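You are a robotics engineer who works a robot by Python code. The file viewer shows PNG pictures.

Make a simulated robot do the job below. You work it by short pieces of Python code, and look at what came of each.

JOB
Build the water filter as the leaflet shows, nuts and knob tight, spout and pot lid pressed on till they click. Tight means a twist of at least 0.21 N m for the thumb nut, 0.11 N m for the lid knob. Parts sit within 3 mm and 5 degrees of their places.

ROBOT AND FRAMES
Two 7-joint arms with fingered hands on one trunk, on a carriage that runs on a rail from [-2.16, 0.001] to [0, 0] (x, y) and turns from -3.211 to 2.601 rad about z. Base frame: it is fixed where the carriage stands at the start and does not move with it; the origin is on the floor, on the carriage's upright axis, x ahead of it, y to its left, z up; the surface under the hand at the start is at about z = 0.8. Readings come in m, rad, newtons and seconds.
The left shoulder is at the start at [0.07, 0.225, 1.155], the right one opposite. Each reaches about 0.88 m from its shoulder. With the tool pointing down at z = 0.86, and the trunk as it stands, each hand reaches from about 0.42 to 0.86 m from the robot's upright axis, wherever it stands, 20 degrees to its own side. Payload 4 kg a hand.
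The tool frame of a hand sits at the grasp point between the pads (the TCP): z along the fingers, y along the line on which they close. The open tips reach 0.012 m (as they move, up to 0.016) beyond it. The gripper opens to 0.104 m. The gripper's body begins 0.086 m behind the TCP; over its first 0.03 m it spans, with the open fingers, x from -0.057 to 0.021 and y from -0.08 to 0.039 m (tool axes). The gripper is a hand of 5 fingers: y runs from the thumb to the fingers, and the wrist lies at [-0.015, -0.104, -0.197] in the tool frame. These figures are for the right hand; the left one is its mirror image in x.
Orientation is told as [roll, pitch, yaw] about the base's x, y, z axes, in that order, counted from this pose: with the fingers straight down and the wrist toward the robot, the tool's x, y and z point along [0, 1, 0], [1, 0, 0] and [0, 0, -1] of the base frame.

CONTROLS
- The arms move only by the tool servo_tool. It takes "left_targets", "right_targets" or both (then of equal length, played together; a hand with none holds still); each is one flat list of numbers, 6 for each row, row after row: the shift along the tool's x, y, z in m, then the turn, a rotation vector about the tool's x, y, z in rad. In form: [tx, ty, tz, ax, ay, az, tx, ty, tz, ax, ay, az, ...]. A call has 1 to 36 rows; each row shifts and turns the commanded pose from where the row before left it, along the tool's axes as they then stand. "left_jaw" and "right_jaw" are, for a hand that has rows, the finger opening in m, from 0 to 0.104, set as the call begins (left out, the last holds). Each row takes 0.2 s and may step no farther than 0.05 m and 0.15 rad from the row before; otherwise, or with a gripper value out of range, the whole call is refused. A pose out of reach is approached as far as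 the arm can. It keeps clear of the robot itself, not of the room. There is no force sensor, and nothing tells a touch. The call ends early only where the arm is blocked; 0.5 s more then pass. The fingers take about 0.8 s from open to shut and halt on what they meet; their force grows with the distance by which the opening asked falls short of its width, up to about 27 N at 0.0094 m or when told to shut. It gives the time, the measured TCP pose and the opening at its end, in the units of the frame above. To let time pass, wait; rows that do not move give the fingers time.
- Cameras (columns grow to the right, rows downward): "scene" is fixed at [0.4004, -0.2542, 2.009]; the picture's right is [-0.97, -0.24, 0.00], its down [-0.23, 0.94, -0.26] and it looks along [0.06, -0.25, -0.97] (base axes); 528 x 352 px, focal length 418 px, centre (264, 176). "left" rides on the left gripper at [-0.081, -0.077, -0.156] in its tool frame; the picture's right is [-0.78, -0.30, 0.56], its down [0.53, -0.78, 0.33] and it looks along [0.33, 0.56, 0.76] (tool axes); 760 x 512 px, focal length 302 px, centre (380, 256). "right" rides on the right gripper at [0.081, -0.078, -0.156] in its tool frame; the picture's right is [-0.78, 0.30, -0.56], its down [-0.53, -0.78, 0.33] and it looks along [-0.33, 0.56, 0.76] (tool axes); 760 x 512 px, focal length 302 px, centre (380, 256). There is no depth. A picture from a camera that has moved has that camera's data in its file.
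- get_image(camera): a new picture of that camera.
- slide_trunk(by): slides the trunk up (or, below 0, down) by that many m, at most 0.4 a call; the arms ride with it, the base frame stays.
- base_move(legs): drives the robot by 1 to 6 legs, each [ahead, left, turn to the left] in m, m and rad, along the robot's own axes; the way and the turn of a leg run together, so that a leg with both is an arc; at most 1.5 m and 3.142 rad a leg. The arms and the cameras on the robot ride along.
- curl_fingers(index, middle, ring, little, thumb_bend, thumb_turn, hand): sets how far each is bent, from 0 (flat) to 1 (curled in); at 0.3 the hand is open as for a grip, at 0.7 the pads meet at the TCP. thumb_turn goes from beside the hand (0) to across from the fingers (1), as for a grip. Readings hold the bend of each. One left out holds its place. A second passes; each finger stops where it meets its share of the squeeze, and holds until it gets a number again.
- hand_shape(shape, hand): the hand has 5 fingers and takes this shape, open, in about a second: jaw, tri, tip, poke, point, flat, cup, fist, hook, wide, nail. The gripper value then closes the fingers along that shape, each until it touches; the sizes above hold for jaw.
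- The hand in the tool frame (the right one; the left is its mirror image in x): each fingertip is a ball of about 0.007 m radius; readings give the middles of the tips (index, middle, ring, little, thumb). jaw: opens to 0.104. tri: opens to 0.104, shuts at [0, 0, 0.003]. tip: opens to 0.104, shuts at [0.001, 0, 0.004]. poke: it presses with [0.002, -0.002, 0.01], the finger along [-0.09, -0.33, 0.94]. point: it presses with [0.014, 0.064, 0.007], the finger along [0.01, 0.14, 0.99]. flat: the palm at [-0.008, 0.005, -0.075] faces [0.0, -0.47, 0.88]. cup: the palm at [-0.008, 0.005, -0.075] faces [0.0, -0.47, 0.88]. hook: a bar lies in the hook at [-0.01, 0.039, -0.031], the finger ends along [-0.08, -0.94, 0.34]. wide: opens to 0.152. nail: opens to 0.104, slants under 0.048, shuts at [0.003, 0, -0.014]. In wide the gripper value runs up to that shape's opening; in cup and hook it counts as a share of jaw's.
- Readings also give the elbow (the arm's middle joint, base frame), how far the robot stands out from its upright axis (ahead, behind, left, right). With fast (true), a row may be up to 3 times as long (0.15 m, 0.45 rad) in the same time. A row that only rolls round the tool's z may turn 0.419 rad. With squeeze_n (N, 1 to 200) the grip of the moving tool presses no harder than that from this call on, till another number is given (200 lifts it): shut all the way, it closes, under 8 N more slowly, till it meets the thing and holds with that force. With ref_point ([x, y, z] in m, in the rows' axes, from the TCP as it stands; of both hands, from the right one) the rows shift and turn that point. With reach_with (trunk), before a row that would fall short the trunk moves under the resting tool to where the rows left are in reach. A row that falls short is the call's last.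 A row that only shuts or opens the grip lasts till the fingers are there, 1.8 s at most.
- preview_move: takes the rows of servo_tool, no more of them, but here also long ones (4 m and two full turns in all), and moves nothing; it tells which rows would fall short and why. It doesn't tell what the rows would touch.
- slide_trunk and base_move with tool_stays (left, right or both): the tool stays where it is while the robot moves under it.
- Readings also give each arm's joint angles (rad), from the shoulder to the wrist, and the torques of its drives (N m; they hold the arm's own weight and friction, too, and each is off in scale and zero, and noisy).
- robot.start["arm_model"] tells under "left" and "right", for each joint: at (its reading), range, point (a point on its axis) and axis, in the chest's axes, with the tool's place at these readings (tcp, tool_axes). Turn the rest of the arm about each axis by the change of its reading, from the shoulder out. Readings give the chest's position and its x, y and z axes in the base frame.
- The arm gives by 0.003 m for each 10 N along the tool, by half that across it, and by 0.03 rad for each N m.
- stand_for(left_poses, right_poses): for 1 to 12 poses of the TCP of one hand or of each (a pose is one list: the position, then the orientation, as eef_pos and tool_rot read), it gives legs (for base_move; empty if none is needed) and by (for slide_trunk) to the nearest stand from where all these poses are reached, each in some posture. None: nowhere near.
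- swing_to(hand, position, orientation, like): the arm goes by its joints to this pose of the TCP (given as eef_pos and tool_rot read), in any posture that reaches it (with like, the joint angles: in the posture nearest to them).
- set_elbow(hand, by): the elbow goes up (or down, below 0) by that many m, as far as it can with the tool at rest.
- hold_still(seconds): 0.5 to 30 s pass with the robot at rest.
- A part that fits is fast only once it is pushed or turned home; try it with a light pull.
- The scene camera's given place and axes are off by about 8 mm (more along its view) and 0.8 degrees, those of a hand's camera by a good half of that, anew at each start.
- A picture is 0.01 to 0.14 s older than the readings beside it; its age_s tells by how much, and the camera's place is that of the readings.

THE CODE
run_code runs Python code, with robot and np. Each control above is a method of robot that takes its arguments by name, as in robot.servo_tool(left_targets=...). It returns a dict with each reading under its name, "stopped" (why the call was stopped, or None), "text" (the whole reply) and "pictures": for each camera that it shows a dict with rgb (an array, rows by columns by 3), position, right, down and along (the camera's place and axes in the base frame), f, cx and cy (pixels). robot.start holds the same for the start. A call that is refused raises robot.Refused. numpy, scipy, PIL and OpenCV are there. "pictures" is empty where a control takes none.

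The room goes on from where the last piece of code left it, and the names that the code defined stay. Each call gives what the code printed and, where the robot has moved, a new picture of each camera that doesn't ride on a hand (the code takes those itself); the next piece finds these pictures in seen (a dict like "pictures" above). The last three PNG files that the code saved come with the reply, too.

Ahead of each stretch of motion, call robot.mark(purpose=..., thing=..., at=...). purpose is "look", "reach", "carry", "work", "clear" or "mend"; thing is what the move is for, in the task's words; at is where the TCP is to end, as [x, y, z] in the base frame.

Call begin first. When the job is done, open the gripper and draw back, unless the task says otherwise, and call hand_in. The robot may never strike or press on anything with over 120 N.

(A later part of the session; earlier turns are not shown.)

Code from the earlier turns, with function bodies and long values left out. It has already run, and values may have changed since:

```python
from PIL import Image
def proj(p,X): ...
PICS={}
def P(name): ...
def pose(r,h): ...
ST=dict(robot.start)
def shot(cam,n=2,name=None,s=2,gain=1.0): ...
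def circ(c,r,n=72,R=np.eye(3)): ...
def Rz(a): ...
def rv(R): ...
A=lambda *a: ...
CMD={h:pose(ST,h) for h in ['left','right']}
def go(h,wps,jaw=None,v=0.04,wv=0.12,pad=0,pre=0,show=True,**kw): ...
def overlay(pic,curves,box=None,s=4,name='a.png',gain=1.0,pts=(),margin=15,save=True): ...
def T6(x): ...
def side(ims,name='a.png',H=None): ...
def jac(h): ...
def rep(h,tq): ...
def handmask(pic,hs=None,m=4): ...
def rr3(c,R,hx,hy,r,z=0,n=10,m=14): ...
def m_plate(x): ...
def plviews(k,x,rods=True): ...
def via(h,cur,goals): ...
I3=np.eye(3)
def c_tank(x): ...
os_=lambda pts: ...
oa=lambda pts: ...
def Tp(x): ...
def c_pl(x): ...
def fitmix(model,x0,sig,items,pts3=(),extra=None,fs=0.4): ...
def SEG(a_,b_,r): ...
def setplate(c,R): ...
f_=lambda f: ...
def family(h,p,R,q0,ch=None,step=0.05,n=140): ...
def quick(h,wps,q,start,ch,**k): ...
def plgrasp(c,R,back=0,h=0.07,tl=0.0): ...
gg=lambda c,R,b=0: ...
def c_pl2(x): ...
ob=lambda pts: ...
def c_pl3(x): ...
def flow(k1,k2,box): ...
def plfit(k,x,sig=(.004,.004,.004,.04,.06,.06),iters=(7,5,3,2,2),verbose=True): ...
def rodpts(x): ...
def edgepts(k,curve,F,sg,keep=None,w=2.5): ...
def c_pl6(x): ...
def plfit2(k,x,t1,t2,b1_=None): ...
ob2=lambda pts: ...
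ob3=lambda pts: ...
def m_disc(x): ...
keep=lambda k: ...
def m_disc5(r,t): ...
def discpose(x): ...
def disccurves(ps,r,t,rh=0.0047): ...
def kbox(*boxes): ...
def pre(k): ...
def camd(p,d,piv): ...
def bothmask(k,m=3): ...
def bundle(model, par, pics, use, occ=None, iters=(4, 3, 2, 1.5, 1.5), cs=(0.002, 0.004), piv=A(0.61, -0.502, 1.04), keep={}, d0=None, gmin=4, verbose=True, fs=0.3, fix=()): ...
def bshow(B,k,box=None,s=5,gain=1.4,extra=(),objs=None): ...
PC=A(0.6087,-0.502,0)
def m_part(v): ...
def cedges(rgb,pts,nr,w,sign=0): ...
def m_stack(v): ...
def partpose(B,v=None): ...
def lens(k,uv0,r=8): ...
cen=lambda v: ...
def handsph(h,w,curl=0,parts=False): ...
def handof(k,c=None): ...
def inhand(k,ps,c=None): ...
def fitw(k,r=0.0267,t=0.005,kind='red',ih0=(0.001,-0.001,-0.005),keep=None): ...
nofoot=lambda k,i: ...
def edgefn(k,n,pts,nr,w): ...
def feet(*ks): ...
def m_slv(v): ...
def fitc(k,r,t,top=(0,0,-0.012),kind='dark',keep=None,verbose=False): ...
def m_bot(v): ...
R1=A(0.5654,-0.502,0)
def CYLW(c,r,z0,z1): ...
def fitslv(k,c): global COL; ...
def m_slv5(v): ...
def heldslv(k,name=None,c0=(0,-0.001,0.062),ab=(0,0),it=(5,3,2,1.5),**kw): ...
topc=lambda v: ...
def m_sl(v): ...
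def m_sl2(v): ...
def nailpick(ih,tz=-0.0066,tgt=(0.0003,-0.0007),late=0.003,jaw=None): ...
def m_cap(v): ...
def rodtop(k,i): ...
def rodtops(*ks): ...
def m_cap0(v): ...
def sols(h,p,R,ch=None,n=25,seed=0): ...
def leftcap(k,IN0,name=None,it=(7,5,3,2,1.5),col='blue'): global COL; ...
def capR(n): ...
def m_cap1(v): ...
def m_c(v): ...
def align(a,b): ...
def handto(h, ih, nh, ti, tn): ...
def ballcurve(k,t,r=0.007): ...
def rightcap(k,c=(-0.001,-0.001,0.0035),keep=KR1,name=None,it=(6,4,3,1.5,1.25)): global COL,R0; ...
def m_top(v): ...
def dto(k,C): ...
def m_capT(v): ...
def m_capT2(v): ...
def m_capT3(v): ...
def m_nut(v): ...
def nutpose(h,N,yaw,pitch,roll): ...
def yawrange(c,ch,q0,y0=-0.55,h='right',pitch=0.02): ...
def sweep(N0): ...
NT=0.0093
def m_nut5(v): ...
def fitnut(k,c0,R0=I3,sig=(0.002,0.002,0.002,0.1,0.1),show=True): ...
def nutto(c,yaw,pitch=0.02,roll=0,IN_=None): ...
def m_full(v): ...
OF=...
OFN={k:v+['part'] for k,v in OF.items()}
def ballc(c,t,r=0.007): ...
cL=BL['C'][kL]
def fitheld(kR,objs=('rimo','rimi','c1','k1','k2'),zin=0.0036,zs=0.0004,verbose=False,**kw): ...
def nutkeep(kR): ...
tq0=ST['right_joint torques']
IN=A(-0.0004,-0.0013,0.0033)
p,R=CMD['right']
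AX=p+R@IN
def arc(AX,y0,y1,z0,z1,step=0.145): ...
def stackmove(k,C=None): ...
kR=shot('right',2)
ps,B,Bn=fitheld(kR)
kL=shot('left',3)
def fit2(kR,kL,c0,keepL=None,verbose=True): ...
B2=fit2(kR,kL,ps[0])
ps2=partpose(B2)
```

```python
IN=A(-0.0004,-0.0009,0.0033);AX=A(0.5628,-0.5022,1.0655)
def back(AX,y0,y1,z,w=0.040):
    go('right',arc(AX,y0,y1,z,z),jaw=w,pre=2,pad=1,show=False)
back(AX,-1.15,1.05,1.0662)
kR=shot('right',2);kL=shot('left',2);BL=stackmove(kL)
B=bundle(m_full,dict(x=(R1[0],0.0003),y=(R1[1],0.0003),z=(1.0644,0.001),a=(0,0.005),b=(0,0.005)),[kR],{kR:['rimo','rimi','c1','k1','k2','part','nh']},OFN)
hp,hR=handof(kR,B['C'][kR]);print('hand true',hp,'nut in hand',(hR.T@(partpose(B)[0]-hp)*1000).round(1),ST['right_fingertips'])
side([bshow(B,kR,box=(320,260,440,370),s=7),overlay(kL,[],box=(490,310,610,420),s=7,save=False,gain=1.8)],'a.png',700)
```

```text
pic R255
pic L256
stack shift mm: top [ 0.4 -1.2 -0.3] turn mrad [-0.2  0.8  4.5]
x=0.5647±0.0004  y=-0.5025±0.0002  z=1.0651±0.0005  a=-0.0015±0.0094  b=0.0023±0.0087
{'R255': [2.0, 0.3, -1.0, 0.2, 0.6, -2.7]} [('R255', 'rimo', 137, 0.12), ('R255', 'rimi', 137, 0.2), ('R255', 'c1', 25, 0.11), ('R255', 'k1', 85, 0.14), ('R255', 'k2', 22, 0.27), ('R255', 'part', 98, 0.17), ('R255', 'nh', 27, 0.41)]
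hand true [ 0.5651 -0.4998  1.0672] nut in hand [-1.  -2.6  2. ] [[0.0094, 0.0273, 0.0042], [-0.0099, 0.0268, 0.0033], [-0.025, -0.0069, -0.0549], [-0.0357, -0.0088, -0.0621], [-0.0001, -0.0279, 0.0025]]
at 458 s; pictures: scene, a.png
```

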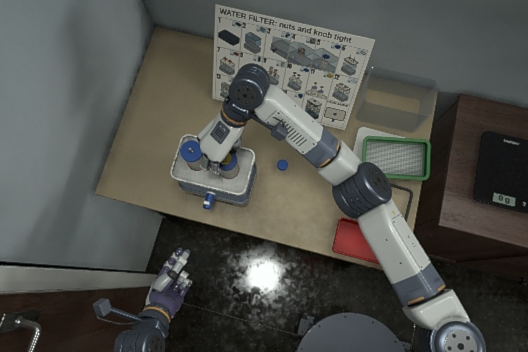

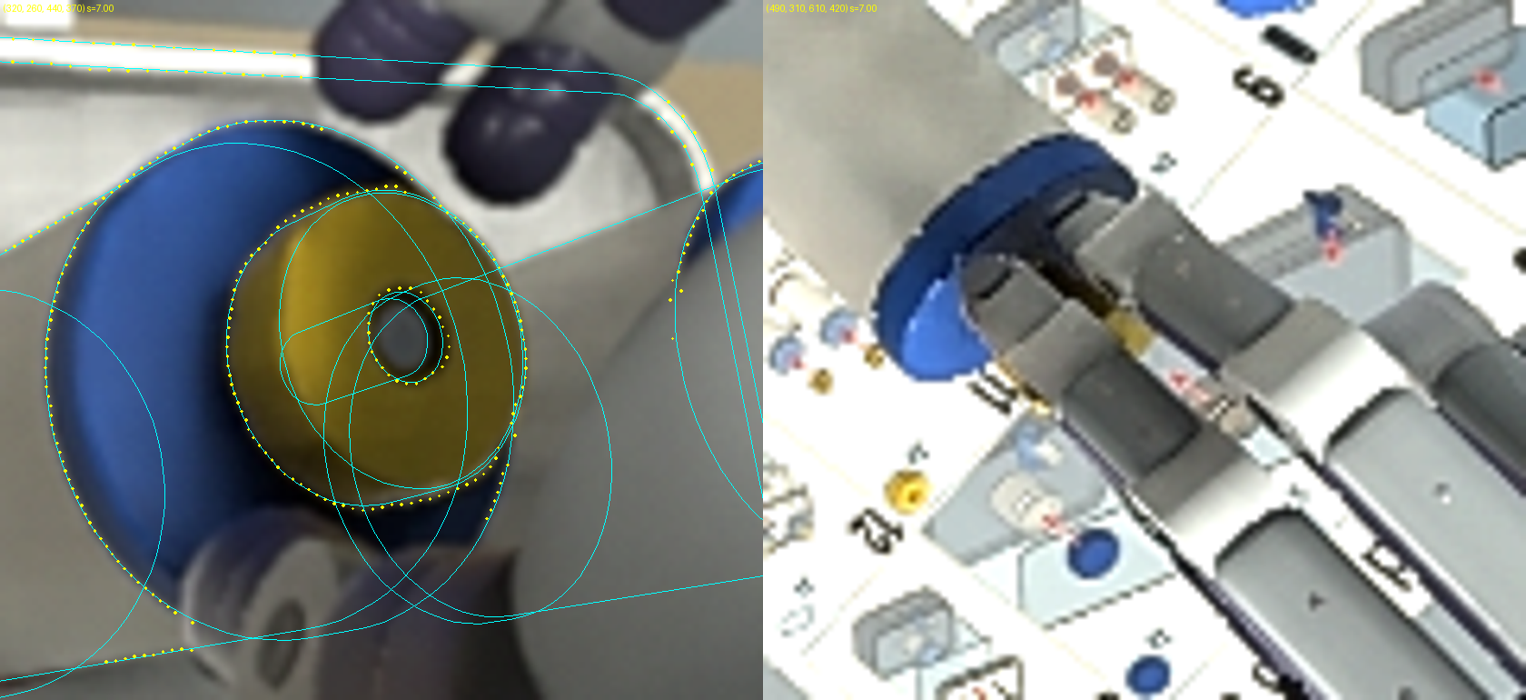

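```python
AX=A(0.5628,-0.5034,1.0655)
go('right',[nutto(A(AX[0],AX[1],1.0658),1.05)],jaw=0.0,squeeze_n=8,pad=2,show=False);print(ST['right_gripper_width'],ST['right_fingertips'])
k0=shot('right',2)
ims=[overlay(k0,[],box=(335,270,420,355),s=7,save=False,gain=2)]
for y0,y1,z0,z1 in [(1.05,-0.05,1.0658,1.0650),(-0.05,-1.15,1.0650,1.0645)]:
    r=go('right',arc(AX,y0,y1,z0,z1),pad=0);print(ST['right_fingertips'])
    kR=shot('right',2);kL=shot('left',2);BL=stackmove(kL)
    ims.append(overlay(kR,[],box=(335,270,420,355),s=7,save=False,gain=2))
    c=BL['C'][kL];M=np.c_[cL['right'],cL['down'],cL['along']]@np.c_[c['right'],c['down'],c['along']].T
    if abs(rv(M)[2])>0.03:break
side(ims,'a.png',595)
side([overlay(kL,[],box=(490,310,610,420),s=7,save=False,gain=1.8)],'b.png',700)
```

```text
0.0232 [[0.0098, 0.0148, 0.0032], [-0.0092, 0.018, 0.0034], [-0.025, -0.0073, -0.0612], [-0.036, -0.0081, -0.0671], [-0.0006, -0.0206, 0.0032]]
pic R257
right t 462.9 pos [ 0.5653 -0.5038  1.0688] err mm [ 1.6 -0.8  0.5] rot err [ 0.002 -0.004  0.004] w 0.022 
  q [1.332, 0.942, -0.789, 1.419, 1.187, -1.459, 0.175] el [0.1782, -0.5367, 1.1008] chest z 1.1365 
  tq [16.23, 4.84, 6.36, 2.77, -0.14, 0.43, 0.03]
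[[0.0098, 0.0148, 0.0032], [-0.0084, 0.0189, 0.004], [-0.0248, -0.005, -0.0649], [-0.0374, -0.0042, -0.0709], [0.0009, -0.0188, 0.0028]]
pic R258
pic L259
stack shift mm: top [-0.1 -1.8  0.1] turn mrad [ 1.3 -1.   1.6]
right t 464.9 pos [ 0.5639 -0.5044  1.0677] err mm [ 0.4 -0.4 -0.1] rot err [-0.004 -0.004 -0.005] w 0.0217 
  q [1.452, 0.752, -0.967, 1.414, 0.656, -1.941, 1.23] el [0.2379, -0.4997, 1.1145] chest z 1.1329 
  tq [17.64, 3.35, 4.73, 1.3, -0.86, -0.76, -0.18]
[[0.0098, 0.0148, 0.0032], [-0.0088, 0.0184, 0.0034], [-0.0248, -0.005, -0.0649], [-0.0374, -0.0042, -0.0709], [0.0009, -0.0188, 0.0028]]
pic R260
pic L261
stack shift mm: top [-1.2 -1.9  0.4] turn mrad [ 1.5 -1.3  6.5]
at 465 s; pictures: scene, a.png, b.png
```

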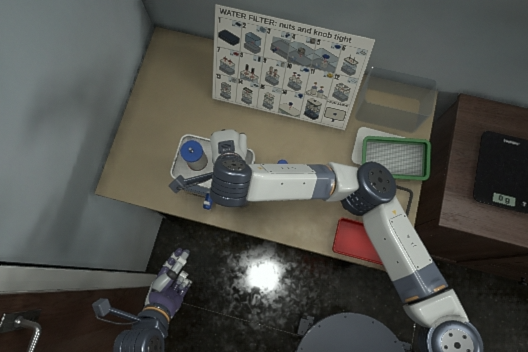

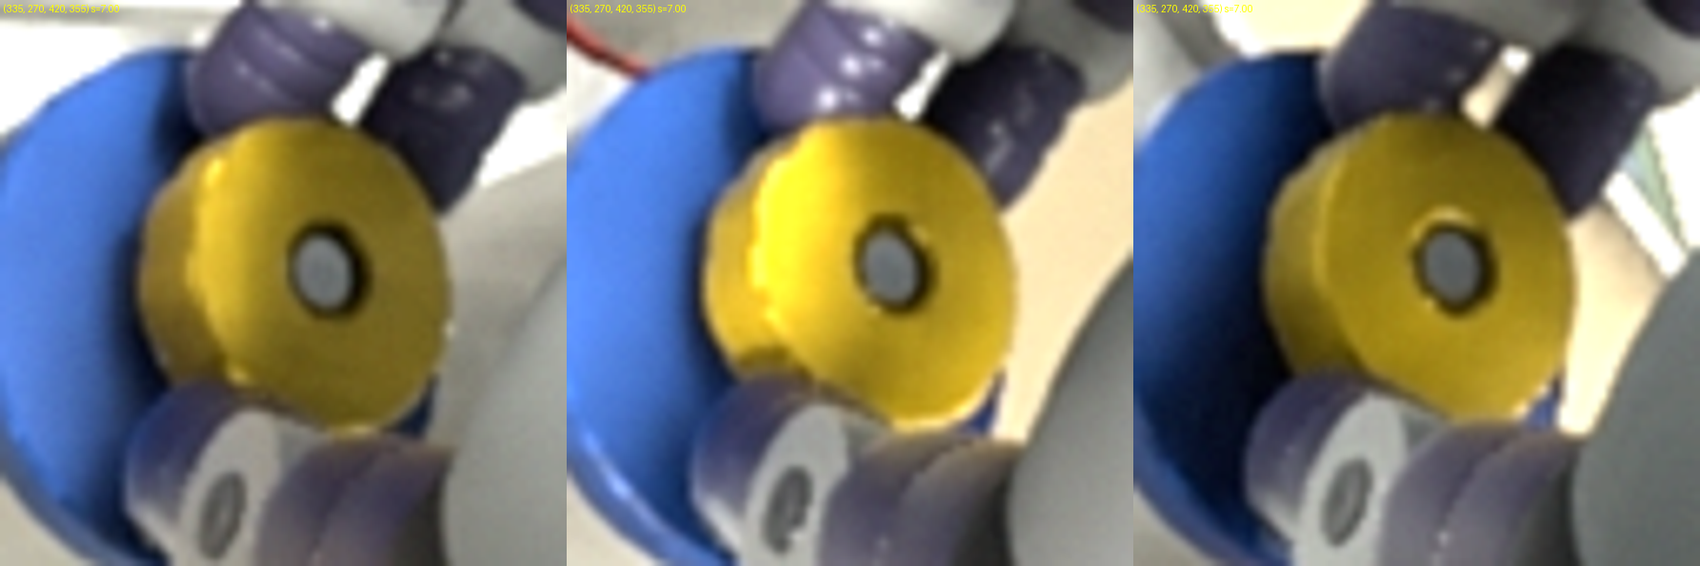

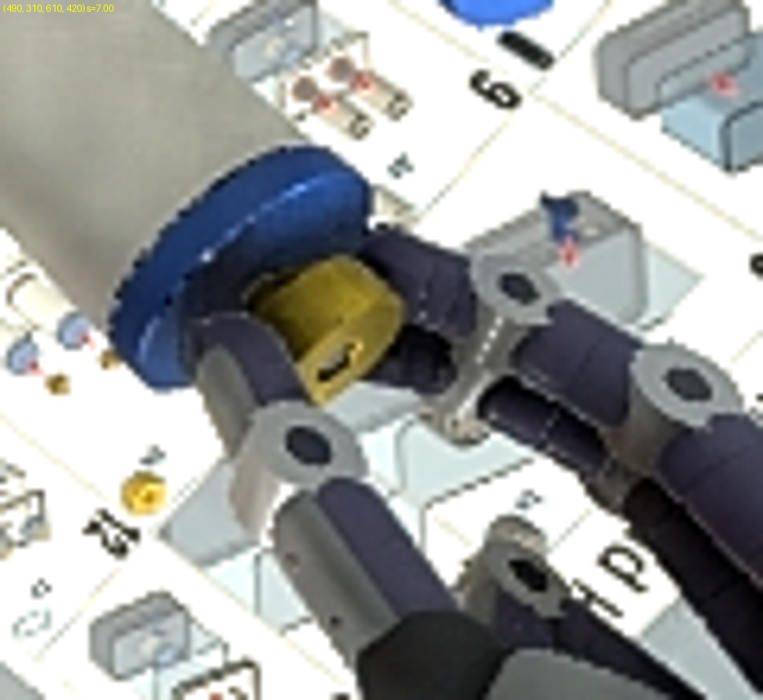

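```python
NRAD=0.015
def wrench(h,tq,tq0,sig=(0.5,0.5,0.3,0.3,0.08,0.08,0.04)):
    J=jac(h);d=np.array(tq)-np.array(tq0);s=np.array(sig)
    x=np.linalg.lstsq(J.T/s[:,None],d/s,rcond=None)[0];C=np.linalg.inv((J.T/s[:,None]).T@(J.T/s[:,None]))
    return x,np.sqrt(np.diag(C))
print(jac('right').round(2))
TQ1=[16.49,2.7,4.63,1.73,-0.63,-0.56,-0.08]
print('wrench by the hand',wrench('right',ST['right_joint torques'],TQ1))
for a,b in [('R253','L254'),(kR,kL)]:
    B2=fit2(a,b,A(0.5654,-0.502,1.064),verbose=False);print({k:round(float(v),4) for k,v in B2['v'].items()},handof(a,B2['C'][a])[0])
side([bshow(B2,kL,box=(505,330,570,385),s=12,gain=2.2),overlay(kL,[],box=(505,330,570,385),s=12,save=False,gain=3)],'a.png',660)
```

```text
[[ 0.06 -0.27  0.03  0.02 -0.02  0.21  0.04]
 [-0.01 -0.54 -0.01  0.27  0.19  0.03  0.  ]
 [ 0.58  0.02  0.28  0.12 -0.1   0.05  0.01]
 [-0.19 -0.12  0.58 -0.36  0.81 -0.01  0.25]
 [-0.98  0.02 -0.81 -0.35  0.34 -0.81 -0.57]
 [ 0.   -0.99 -0.09  0.86  0.48  0.58 -0.78]]
wrench by the hand (array([ 1.4034, -1.2181,  2.2781,  0.138 ,  0.587 , -0.163 ]), array([1.9759, 0.7418, 1.0349, 0.1806, 0.4318, 0.198 ]))
{'x': 0.5655, 'y': -0.5021, 'z': 1.0639, 'a': 0.0025, 'b': -0.0409} [ 0.5661 -0.5024  1.0669]
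{'x': 0.5654, 'y': -0.5022, 'z': 1.0634, 'a': -0.006, 'b': -0.0337} [ 0.5658 -0.5025  1.0668]
at 465 s; pictures: a.png
```

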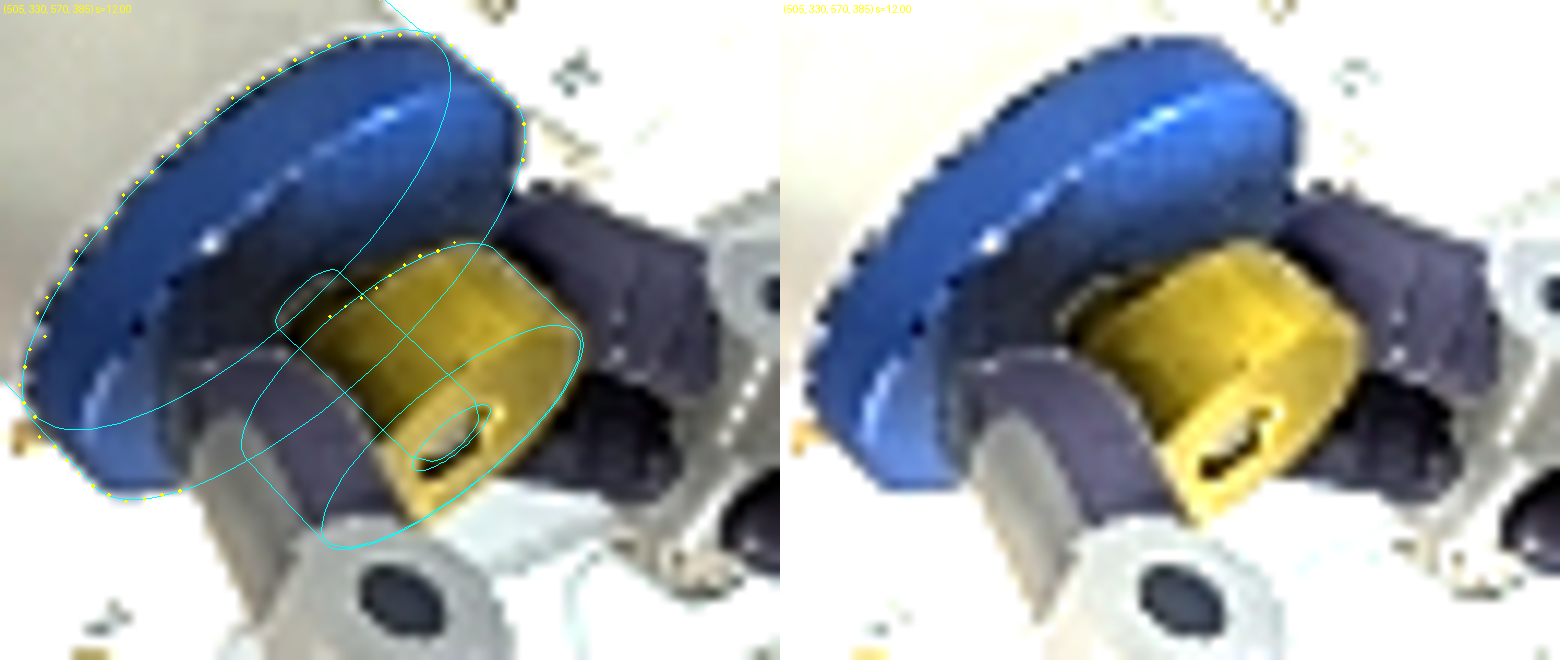

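```python
def turnof(BL,kL):
    c=BL['C'][kL];M=np.c_[cL['right'],cL['down'],cL['along']]@np.c_[c['right'],c['down'],c['along']].T;return rv(M)[2]
LOG=[]
def cycle(AX,z,sq=7,parts=((1.05,-0.05),(-0.05,-1.15)),yprev=-1.15,dz=0.0005):
    back(AX,yprev,parts[0][0],z+0.0003)
    go('right',[nutto(A(AX[0],AX[1],z),parts[0][0])],jaw=0.0,squeeze_n=sq,pad=1,show=False)
    k0=shot('right',2);ims=[overlay(k0,[],box=(335,270,420,355),s=7,save=False,gain=2)];print(ST['right_gripper_width'],np.array(ST['right_fingertips'])[[0,1,4]].tolist())
    for y0,y1 in parts:
        r=go('right',arc(AX,y0,y1,z,z-dz),show=False);z-=dz
        print('yaw',y1,'pos',pose(ST,'right')[0],'tq',ST['right_joint torques'],'w',ST['right_gripper_width'],np.array(ST['right_fingertips'])[[0,1,4]].tolist())
        kR=shot('right',2);kL=shot('left',3);BL=stackmove(kL);LOG.append((y1,kR,kL,ST['right_joint torques']))
        ims.append(overlay(kR,[],box=(335,270,420,355),s=7,save=False,gain=2))
        if abs(turnof(BL,kL))>0.03:break
    side(ims,'a.png',595)
    B2=fit2(kR,kL,A(AX[0]+0.0026,-0.502,1.063),verbose=False);print({k:round(float(v),4) for k,v in B2['v'].items()},handof(kR,B2['C'][kR])[0])
    side([overlay(kL,[],box=(505,330,570,385),s=12,save=False,gain=3)],'b.png',660)
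    return kR,kL
AX=A(0.5630,-0.5034,0)
kR,kL=cycle(AX,1.0650)
```

```text
pic R262
0.0231 [[0.0092, 0.0177, 0.0036], [-0.0079, 0.02, 0.0038], [-0.0005, -0.0188, 0.0021]]
yaw -0.05 pos [ 0.5636 -0.5023  1.0682] tq [15.55, 4.44, 5.73, 1.88, -0.44, 0.43, -0.05] w 0.0235 [[0.0089, 0.0179, 0.0042], [-0.0093, 0.0199, 0.0041], [0.0015, -0.0181, 0.0034]]
pic R263
pic L264
stack shift mm: top [ 0.2 -2.  -0.3] turn mrad [ 0.9 -0.4  3.8]
yaw -1.15 pos [ 0.5642 -0.5028  1.0676] tq [16.55, 3.9, 4.22, 0.6, -0.95, -0.96, -0.14] w 0.022 [[0.0103, 0.0183, 0.0042], [-0.0086, 0.0194, 0.0042], [0.0015, -0.0181, 0.0034]]
pic R265
pic L266
stack shift mm: top [-0.6 -2.2  0. ] turn mrad [ 3.1 -0.2  4.9]
{'x': 0.5656, 'y': -0.5024, 'z': 1.0629, 'a': 0.0084, 'b': -0.021} [ 0.5654 -0.5016  1.066 ]
at 476 s; pictures: scene, a.png, b.png
```

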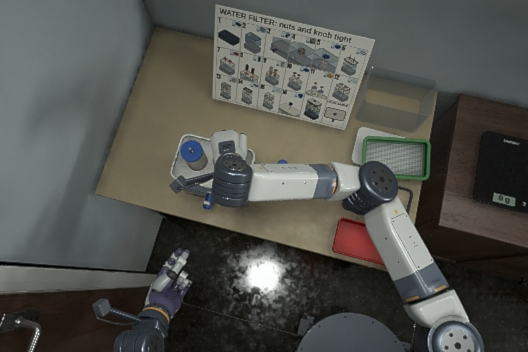

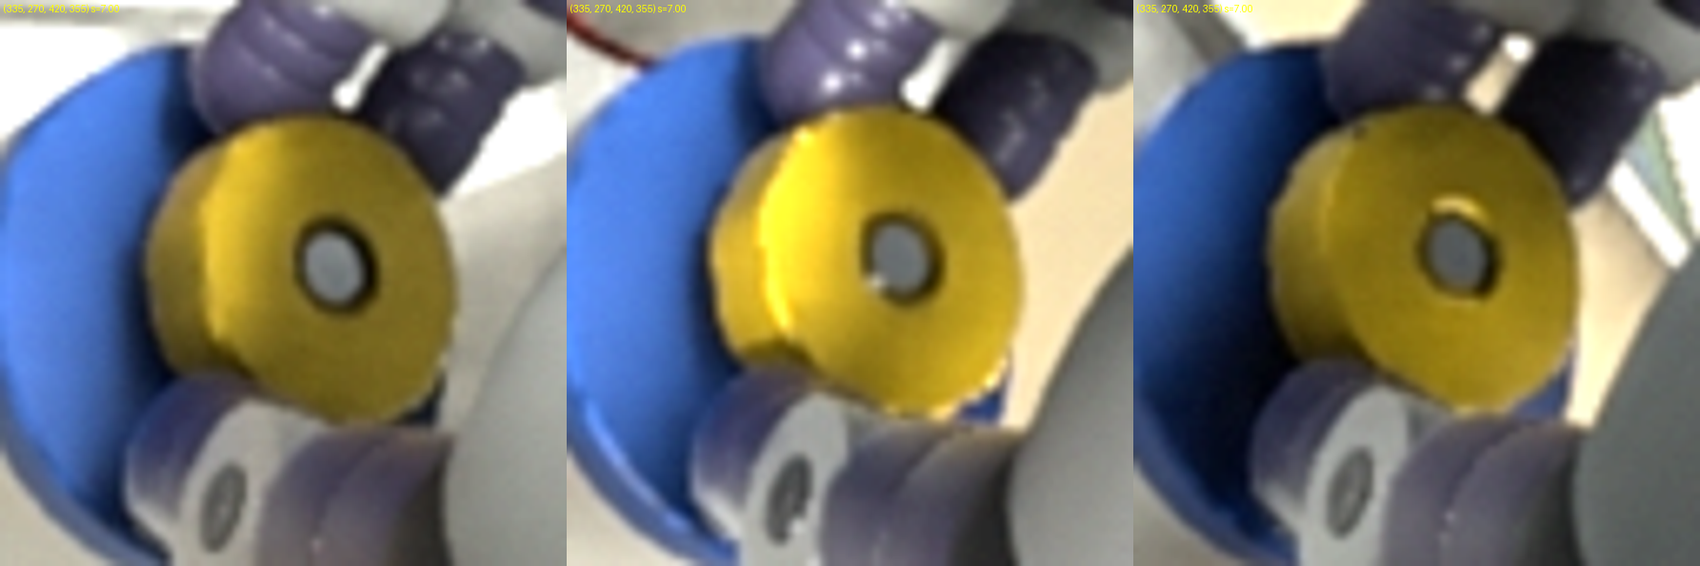

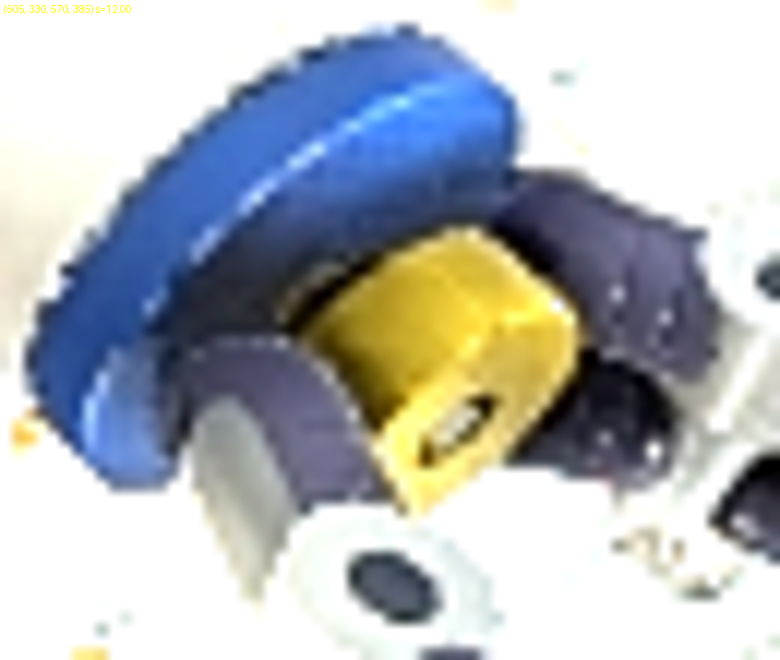

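```python
AX=A(0.5632,-0.5036,0)
kR,kL=cycle(AX,1.0648)
```

```text
pic R267
0.0214 [[0.009, 0.0173, 0.0034], [-0.0093, 0.0188, 0.0034], [-0.0004, -0.0198, 0.0038]]
yaw -0.05 pos [ 0.5644 -0.501   1.0665] tq [16.16, 5.1, 5.74, 1.52, -0.63, 0.43, -0.1] w 0.0221 [[0.009, 0.0173, 0.0034], [-0.0093, 0.0188, 0.0034], [0.0002, -0.0191, 0.0029]]
pic R268
pic L269
stack shift mm: top [-0.1 -2.7 -0.6] turn mrad [ 1.8 -0.6  3.7]
yaw -1.15 pos [ 0.5638 -0.5024  1.0666] tq [16.46, 3.9, 4.47, 0.69, -0.91, -1.05, -0.18] w 0.0233 [[0.009, 0.0173, 0.0034], [-0.0092, 0.0192, 0.0039], [0.0017, -0.0186, 0.0033]]
pic R270
pic L271
stack shift mm: top [-2.5 -2.3  0.7] turn mrad [ 3.  -8.7  7.1]
{'x': 0.5656, 'y': -0.5022, 'z': 1.0628, 'a': 0.0191, 'b': -0.0048} [ 0.5667 -0.5017  1.0649]
at 486 s; pictures: scene, a.png, b.png
```

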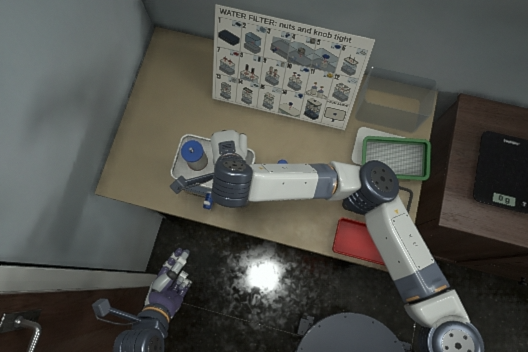

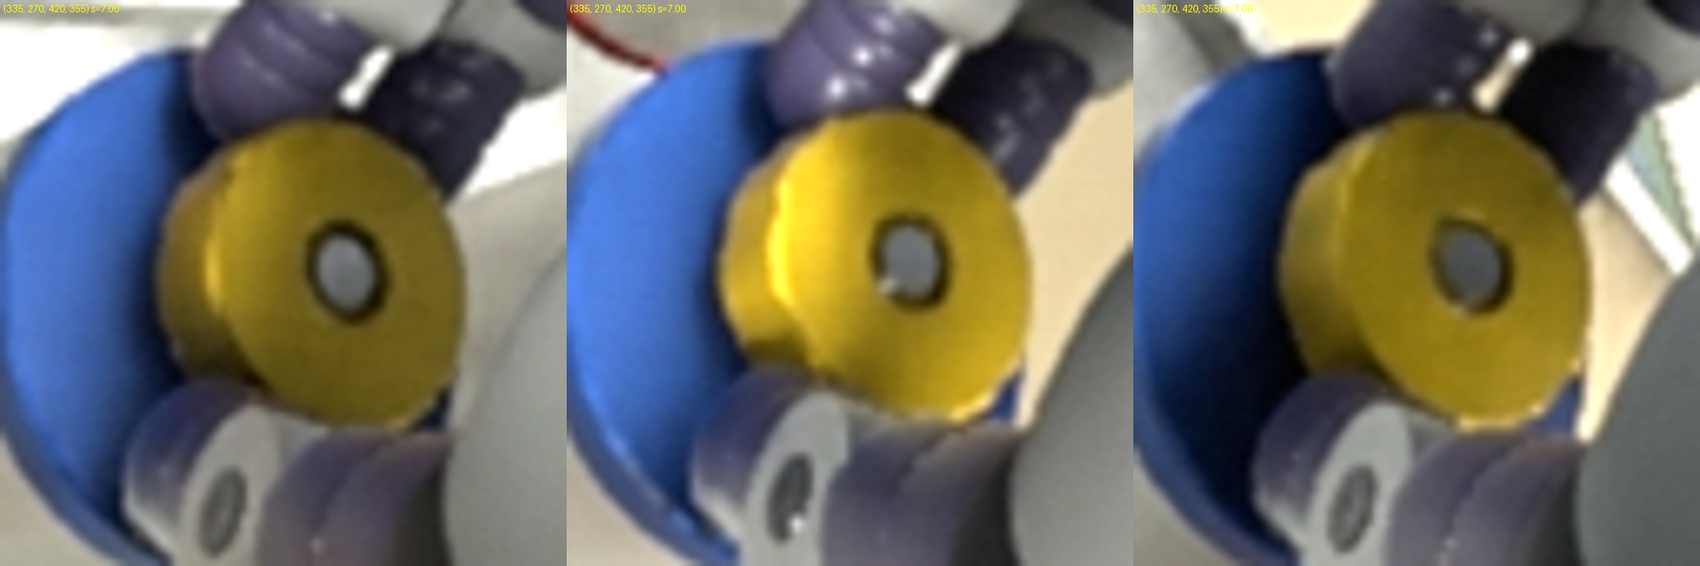

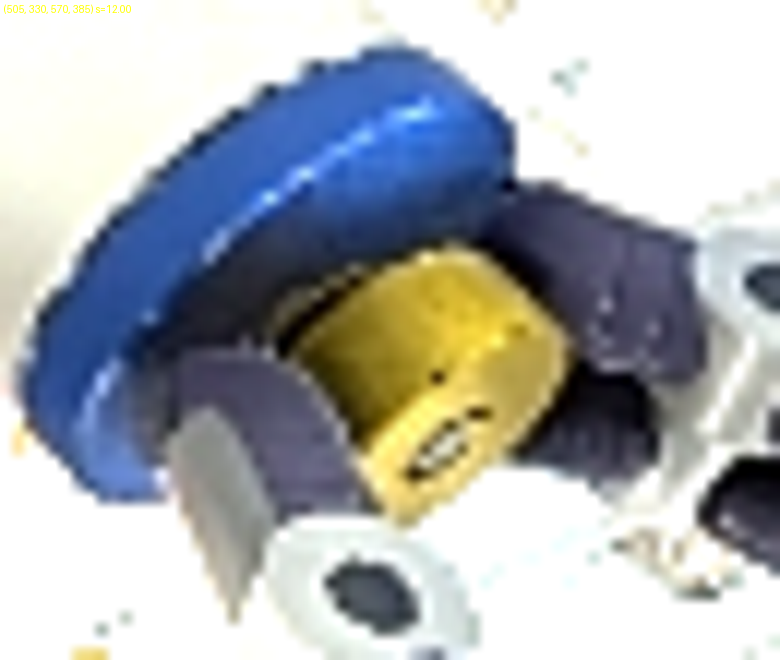

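```python
from scipy.ndimage import map_coordinates
def rect(c,ps,z,half=0.02,n=400,gain=2):
    g=np.linspace(-half,half,n);X,Y=np.meshgrid(g,-g);pts=ps[0]+np.c_[X.ravel(),Y.ravel(),np.full(X.size,z)]@ps[1].T
    uv=proj(c,pts);im=np.stack([map_coordinates(c['rgb'][...,i].astype(float),[uv[:,1]-0.5,uv[:,0]-0.5],order=3) for i in range(3)],-1).reshape(n,n,3)
    return Image.fromarray(np.clip(im*gain,0,255).astype(np.uint8))
ims=[rect(P('R239'),(A(0.5566,-0.3917,0.8104),I3),NT/2,gain=1.2)]
def nutin(k,zin=0.0030,zs=0.0007):
    p,R=handof(k);c0=p+R@A(-0.0004,-0.0005,zin)
    par=dict(x=(c0[0],0.002),y=(c0[1],0.002),z=(c0[2],zs),a=(0,0.005),b=(0,0.005))
    return bundle(m_nut5,par,[k],{k:['part','nh']},{},cs=(1e-5,1e-5),piv=c0,verbose=False)
rows=[]
for ks in [('R257','R258','R260'),('R262','R263','R265'),('R267','R268','R270')]:
    row=[]
    for k in ks:
        Bn=nutin(k);p,R=handof(k);ps=partpose(Bn);yaw=np.arctan2(R[1,1],R[0,1])
        row.append(np.array(rect(P(k),(ps[0],Rz(yaw)),NT/2,gain=2.2)))
    rows.append(np.hstack(row))
Image.fromarray(np.vstack(rows)).save('a.png');ims[0].save('b.png')
```

```text
at 486 s; pictures: a.png, b.png
```

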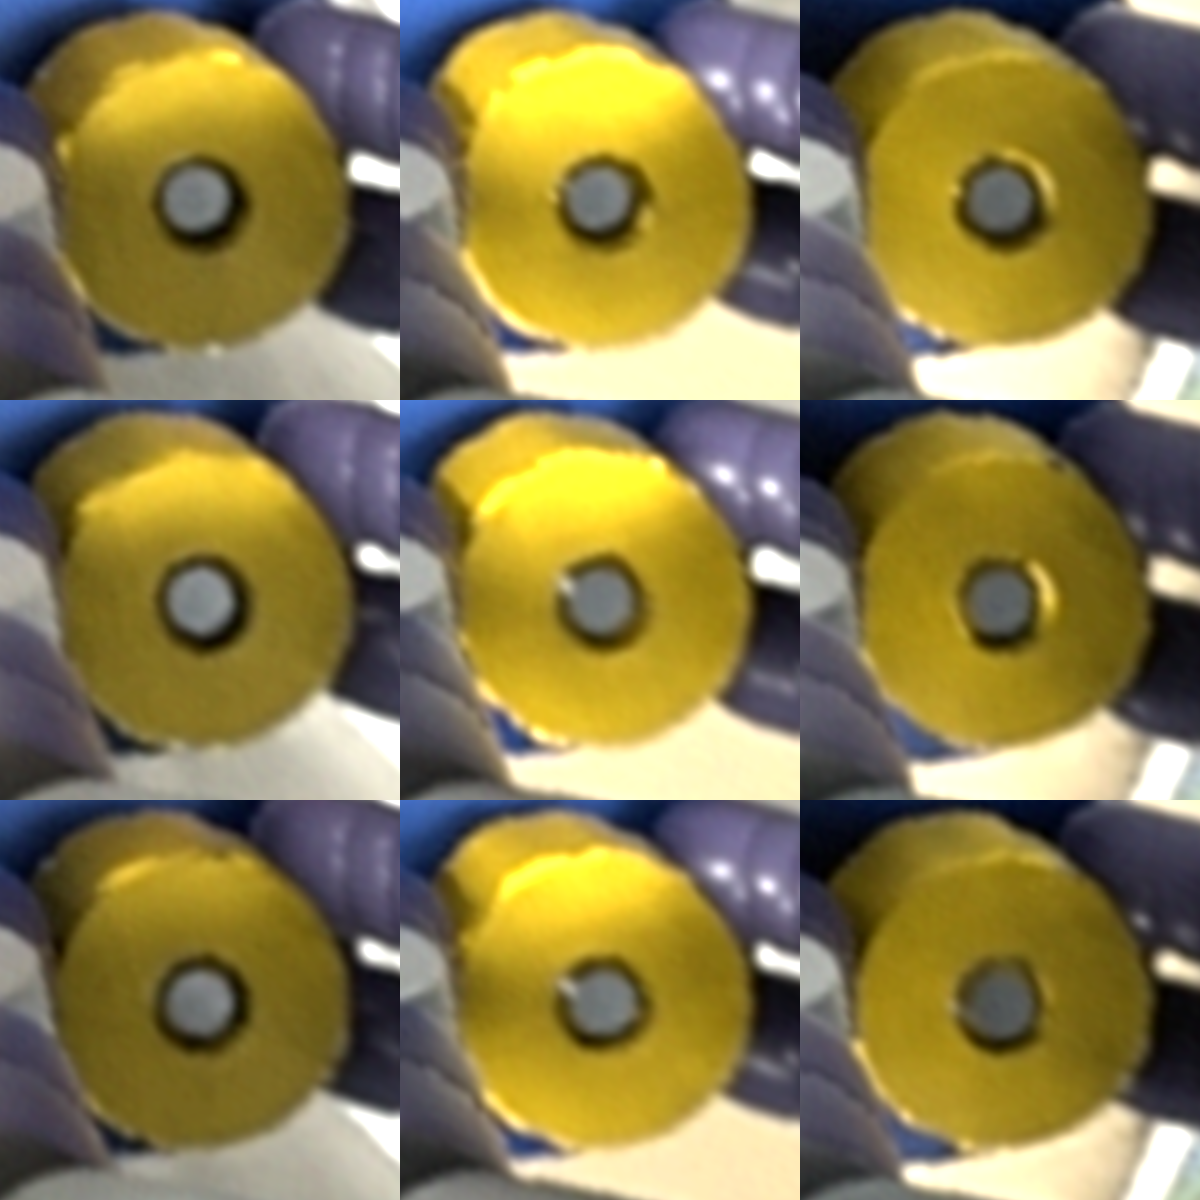

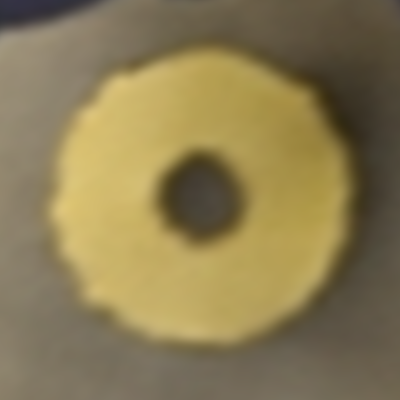

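```python
AX=A(0.5638,-0.5030,0)
kR,kL=cycle(AX,1.0652,sq=8,dz=0.0003)
```

```text
pic R272
0.0215 [[0.009, 0.0158, 0.0043], [-0.0082, 0.0188, 0.004], [0.0, -0.0207, 0.0034]]
yaw -0.05 pos [ 0.5637 -0.5011  1.0657] tq [15.29, 5.69, 5.92, 1.82, -0.52, 0.09, -0.07] w 0.0226 [[0.0092, 0.0145, 0.0031], [-0.0082, 0.0188, 0.004], [-0.0003, -0.0191, 0.002]]
pic R273
pic L274
stack shift mm: top [-1.4 -3.7  0.7] turn mrad [ 7.1 -3.7  2.6]
yaw -1.15 pos [ 0.5635 -0.5028  1.0673] tq [15.75, 2.53, 4.38, 1.32, -0.45, -1.03, -0.14] w 0.0204 [[0.0083, 0.0146, 0.0032], [-0.0089, 0.0183, 0.004], [0.0011, -0.0191, 0.0032]]
pic R275
pic L276
stack shift mm: top [-5.4 -2.1  2.2] turn mrad [  2.  -21.6   6.8]
{'x': 0.5714, 'y': -0.4983, 'z': 1.0641, 'a': 0.0158, 'b': -0.014} [ 0.5686 -0.5014  1.0649]
at 497 s; pictures: scene, a.png, b.png
```

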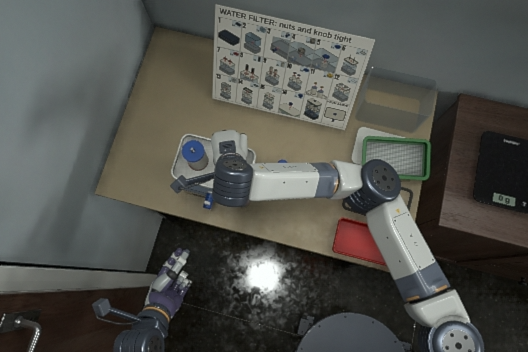

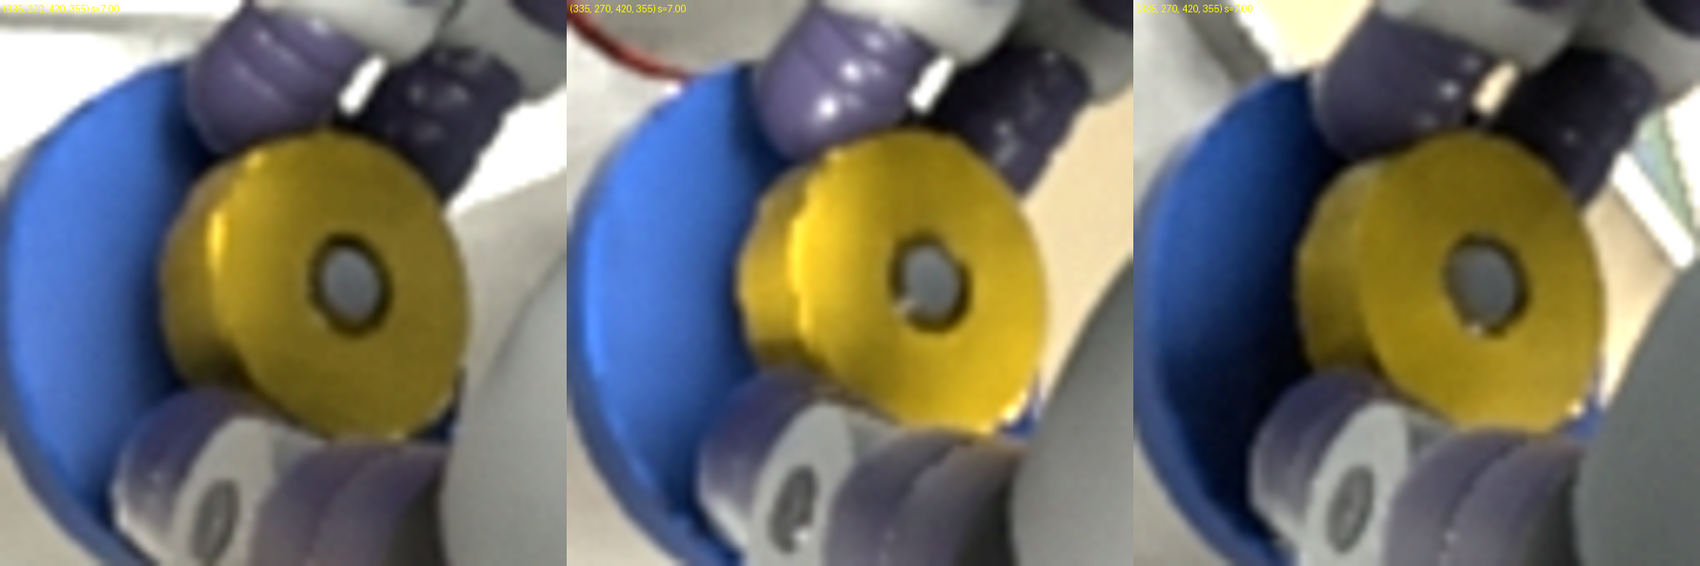

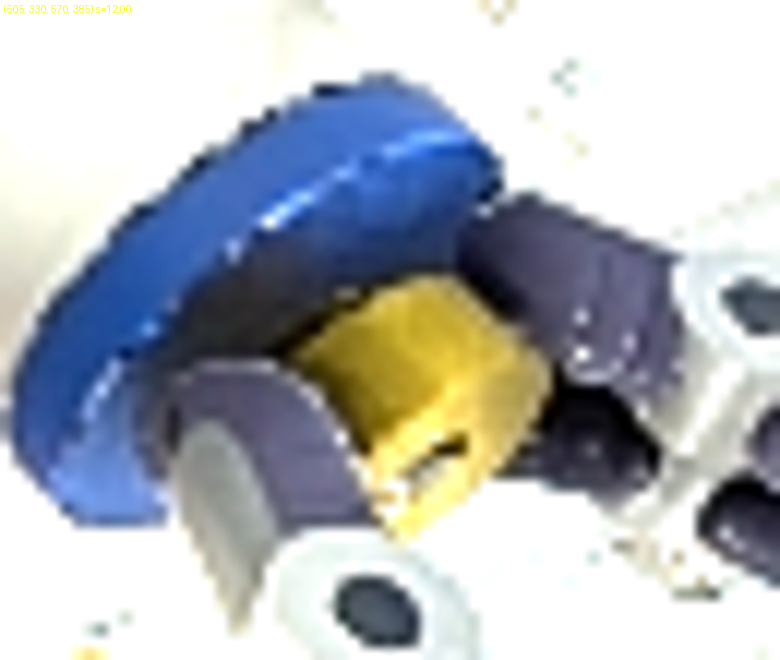

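```python
a=P('L247')['rgb'].astype(float);b=P(kL)['rgb'].astype(float)
box=(370,140,620,390)
def anag(a,b,box,s=4):
    ga=a.mean(-1);gb=b.mean(-1)*a[140:340,380:480].mean()/b[140:340,380:480].mean();im=np.stack([ga,gb,gb],-1)
    im=Image.fromarray(np.clip(im*1.6,0,255).astype(np.uint8)).crop(box);return im.resize((im.width*s,im.height*s),Image.BICUBIC)
anag(a,b,box).save('a.png')
q=np.array(ST['right_joint angles']);qq=q.copy()
def jacq(h,q):
    old=ST[h+'_joint angles'];ST[h+'_joint angles']=list(q)
    try:return jac(h)
    finally:ST[h+'_joint angles']=old
```

```text
at 497 s; pictures: a.png
```

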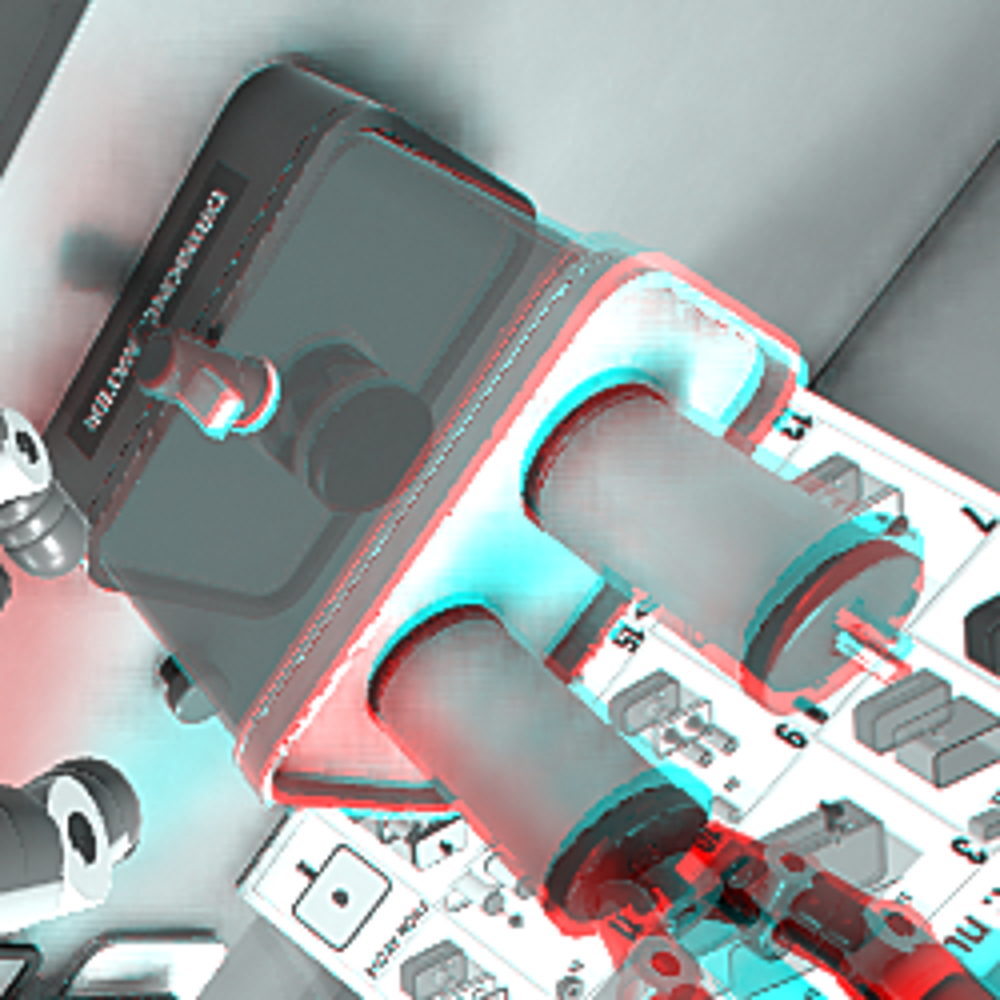

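```python
def wr2(q,tq,tq0,sig=(0.5,0.5,0.3,0.3,0.05,0.05,0.03),sm=0.04):
    J=jacq('right',q);d=np.array(tq)-np.array(tq0);s=np.array(sig)
    M=np.vstack([J.T/s[:,None],np.eye(6)[3:5]/sm]);b=np.r_[d/s,0,0]
    x=np.linalg.lstsq(M,b,rcond=None)[0];C=np.linalg.inv(M.T@M);return x.round(2),np.sqrt(np.diag(C)).round(2)
qa=[1.332,0.942,-0.789,1.419,1.187,-1.459,0.175];qb=[1.452,0.752,-0.967,1.414,0.656,-1.941,1.23]
T0=[16.23,4.84,6.36,2.77,-0.14,0.43,0.03]
for y,a,b,t in LOG:
    q=PICS[a]['st']['right_joint angles']
    print(y,*wr2(q,t,T0 if y>-1 else TQ1))
print(wr2(qb,[17.64,3.35,4.73,1.3,-0.86,-0.76,-0.18],TQ1))
print(jacq('right',qa).round(2));print(jacq('right',[1.541,0.681,-0.726,0.717,1.541,-1.819,-1.096]).round(2))
for k in ['R246','R248','R249','R251','R252','R255','R257','R262','R267','R272']:print(k,PICS[k]['st']['right_joint torques'])
```

```text
-0.05 [ 1.38 -1.31 -1.93 -0.    0.01  0.04] [0.44 0.28 0.59 0.04 0.04 0.04]
-1.15 [-1.26 -2.3  -0.77  0.    0.01 -0.01] [0.35 0.4  0.61 0.04 0.04 0.04]
-0.05 [ 1.27 -2.27 -1.51  0.    0.01  0.07] [0.44 0.28 0.59 0.04 0.04 0.04]
-1.15 [-1.86 -2.08 -0.43  0.    0.01  0.02] [0.35 0.4  0.61 0.04 0.04 0.04]
-0.05 [-0.52 -1.93 -1.57  0.    0.    0.02] [0.45 0.28 0.59 0.04 0.04 0.04]
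-1.15 [-1.9   0.22 -1.04  0.    0.01 -0.03] [0.35 0.4  0.61 0.04 0.04 0.04]
(array([-1.21, -1.05,  1.12,  0.  ,  0.  ,  0.08]), array([0.35, 0.4 , 0.61, 0.04, 0.04, 0.04]))
[[ 0.07 -0.26  0.02 -0.02 -0.03  0.19  0.01]
 [-0.01 -0.54 -0.05  0.3   0.22  0.03  0.03]
 [ 0.58  0.04  0.38  0.11 -0.01  0.11  0.01]
 [-0.19 -0.23  0.4  -0.46  0.84  0.09  0.62]
 [-0.98  0.05 -0.9  -0.33  0.13 -0.99 -0.03]
 [ 0.   -0.97 -0.14  0.82  0.52  0.1  -0.78]]
[[ 0.05 -0.27  0.03  0.04  0.01  0.22 -0.02]
 [-0.01 -0.54  0.02  0.18  0.18 -0.02  0.03]
 [ 0.58  0.    0.24  0.16  0.1   0.04  0.01]
 [-0.19 -0.03  0.64 -0.55  0.83  0.    0.33]
 [-0.98  0.01 -0.77 -0.48 -0.3  -0.84  0.52]
 [ 0.   -1.   -0.02  0.68  0.47 -0.55 -0.79]]
R246 [18.38, 1.07, 3.14, 4.52, 0.67, 0.51, 0.1]
R248 [18.98, 0.56, 3.11, 4.21, 0.67, 0.46, 0.04]
R249 [17.99, 1.79, 3.42, 4.6, 0.67, 0.57, 0.05]
R251 [18.14, 1.88, 3.42, 4.32, 0.68, 0.57, 0.0]
R252 [17.04, 0.58, 2.96, 4.21, 0.53, 0.81, -0.01]
R255 [17.94, 1.88, 3.38, 4.55, 0.7, 0.54, 0.06]
R257 [20.05, 1.95, 3.98, 4.58, 0.85, 0.66, 0.05]
R262 [19.02, 0.25, 3.14, 4.4, 0.83, 0.45, 0.08]
R267 [18.48, 1.56, 3.12, 3.67, 0.62, 0.36, 0.03]
R272 [18.42, 2.03, 3.21, 3.75, 0.44, 0.38, 0.0]
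at 497 s; pictures: none, as the robot has not moved
```

```python
p,R=CMD['right']
r=go('right',[(p+A(0.0012,0,0.001),R)],jaw=0.04,pad=1)
print(ST['right_fingertips'])
kR=shot('right',3);kL=shot('left',5);BL=stackmove(kL)
B2=fit2(kR,kL,A(0.5654,-0.502,1.0625));print({k:round(float(v),4) for k,v in B2['v'].items()},handof(kR,B2['C'][kR])[0])
side([bshow(B2,kR,box=(335,270,420,355),s=8,gain=2),bshow(B2,kL,box=(505,330,570,385),s=12,gain=2.2)],'a.png',660)
anag(P('L247')['rgb'].astype(float),P(kL)['rgb'].astype(float),box).save('b.png')
```

```text
right t 498.2 pos [ 0.5625 -0.5034  1.0683] err mm [-3.2  0.2 -0.6] rot err [ 0.003 -0.005 -0.002] w 0.0408 
  q [1.482, 0.777, -1.03, 1.421, 0.71, -1.916, 1.262] el [0.2338, -0.5069, 1.1206] chest z 1.135 
  tq [17.46, 1.02, 5.25, 1.73, -0.65, 0.26, -0.02]
[[0.0093, 0.0302, 0.0036], [-0.0094, 0.027, 0.0041], [-0.0244, -0.0056, -0.0609], [-0.0369, -0.0067, -0.0669], [0.0002, -0.0279, 0.0028]]
pic R277
pic L278
stack shift mm: top [ 0.6 -1.2  0.1] turn mrad [1.4 0.3 6.2]
x=0.5657±0.0001  y=-0.5021±0.0002  z=1.0625±0.0002  a=0.0163±0.0129  b=0.0189±0.0160
{'R277': [0.8, 0.8, -0.9, 3.9, 0.5, -7.0], 'L278': [2.9, 3.0, -0.1, 3.5, 1.9, -3.8]} [('R277', 'rimo', 136, 0.21), ('R277', 'rimi', 136, 0.24), ('R277', 'c1', 22, 0.15), ('R277', 'k1', 99, 0.21), ('R277', 'k2', 170, 0.19), ('R277', 'part', 96, 0.27), ('R277', 'nh', 21, 0.52), ('L278', 'rimo', 147, 0.17), ('L278', 'rimi', 150, 0.24), ('L278', 'c1', 65, 0.1), ('L278', 'c2', 72, 0.1), ('L278', 'k1', 50, 0.22), ('L278', 'k2', 76, 0.17), ('L278', 'part', 27, 0.19), ('L278', 'ntop', 18, 0.53)]
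{'x': 0.5657, 'y': -0.5021, 'z': 1.0625, 'a': 0.0163, 'b': 0.0189} [ 0.5629 -0.503   1.0662]
at 498 s; pictures: scene, a.png, b.png
```

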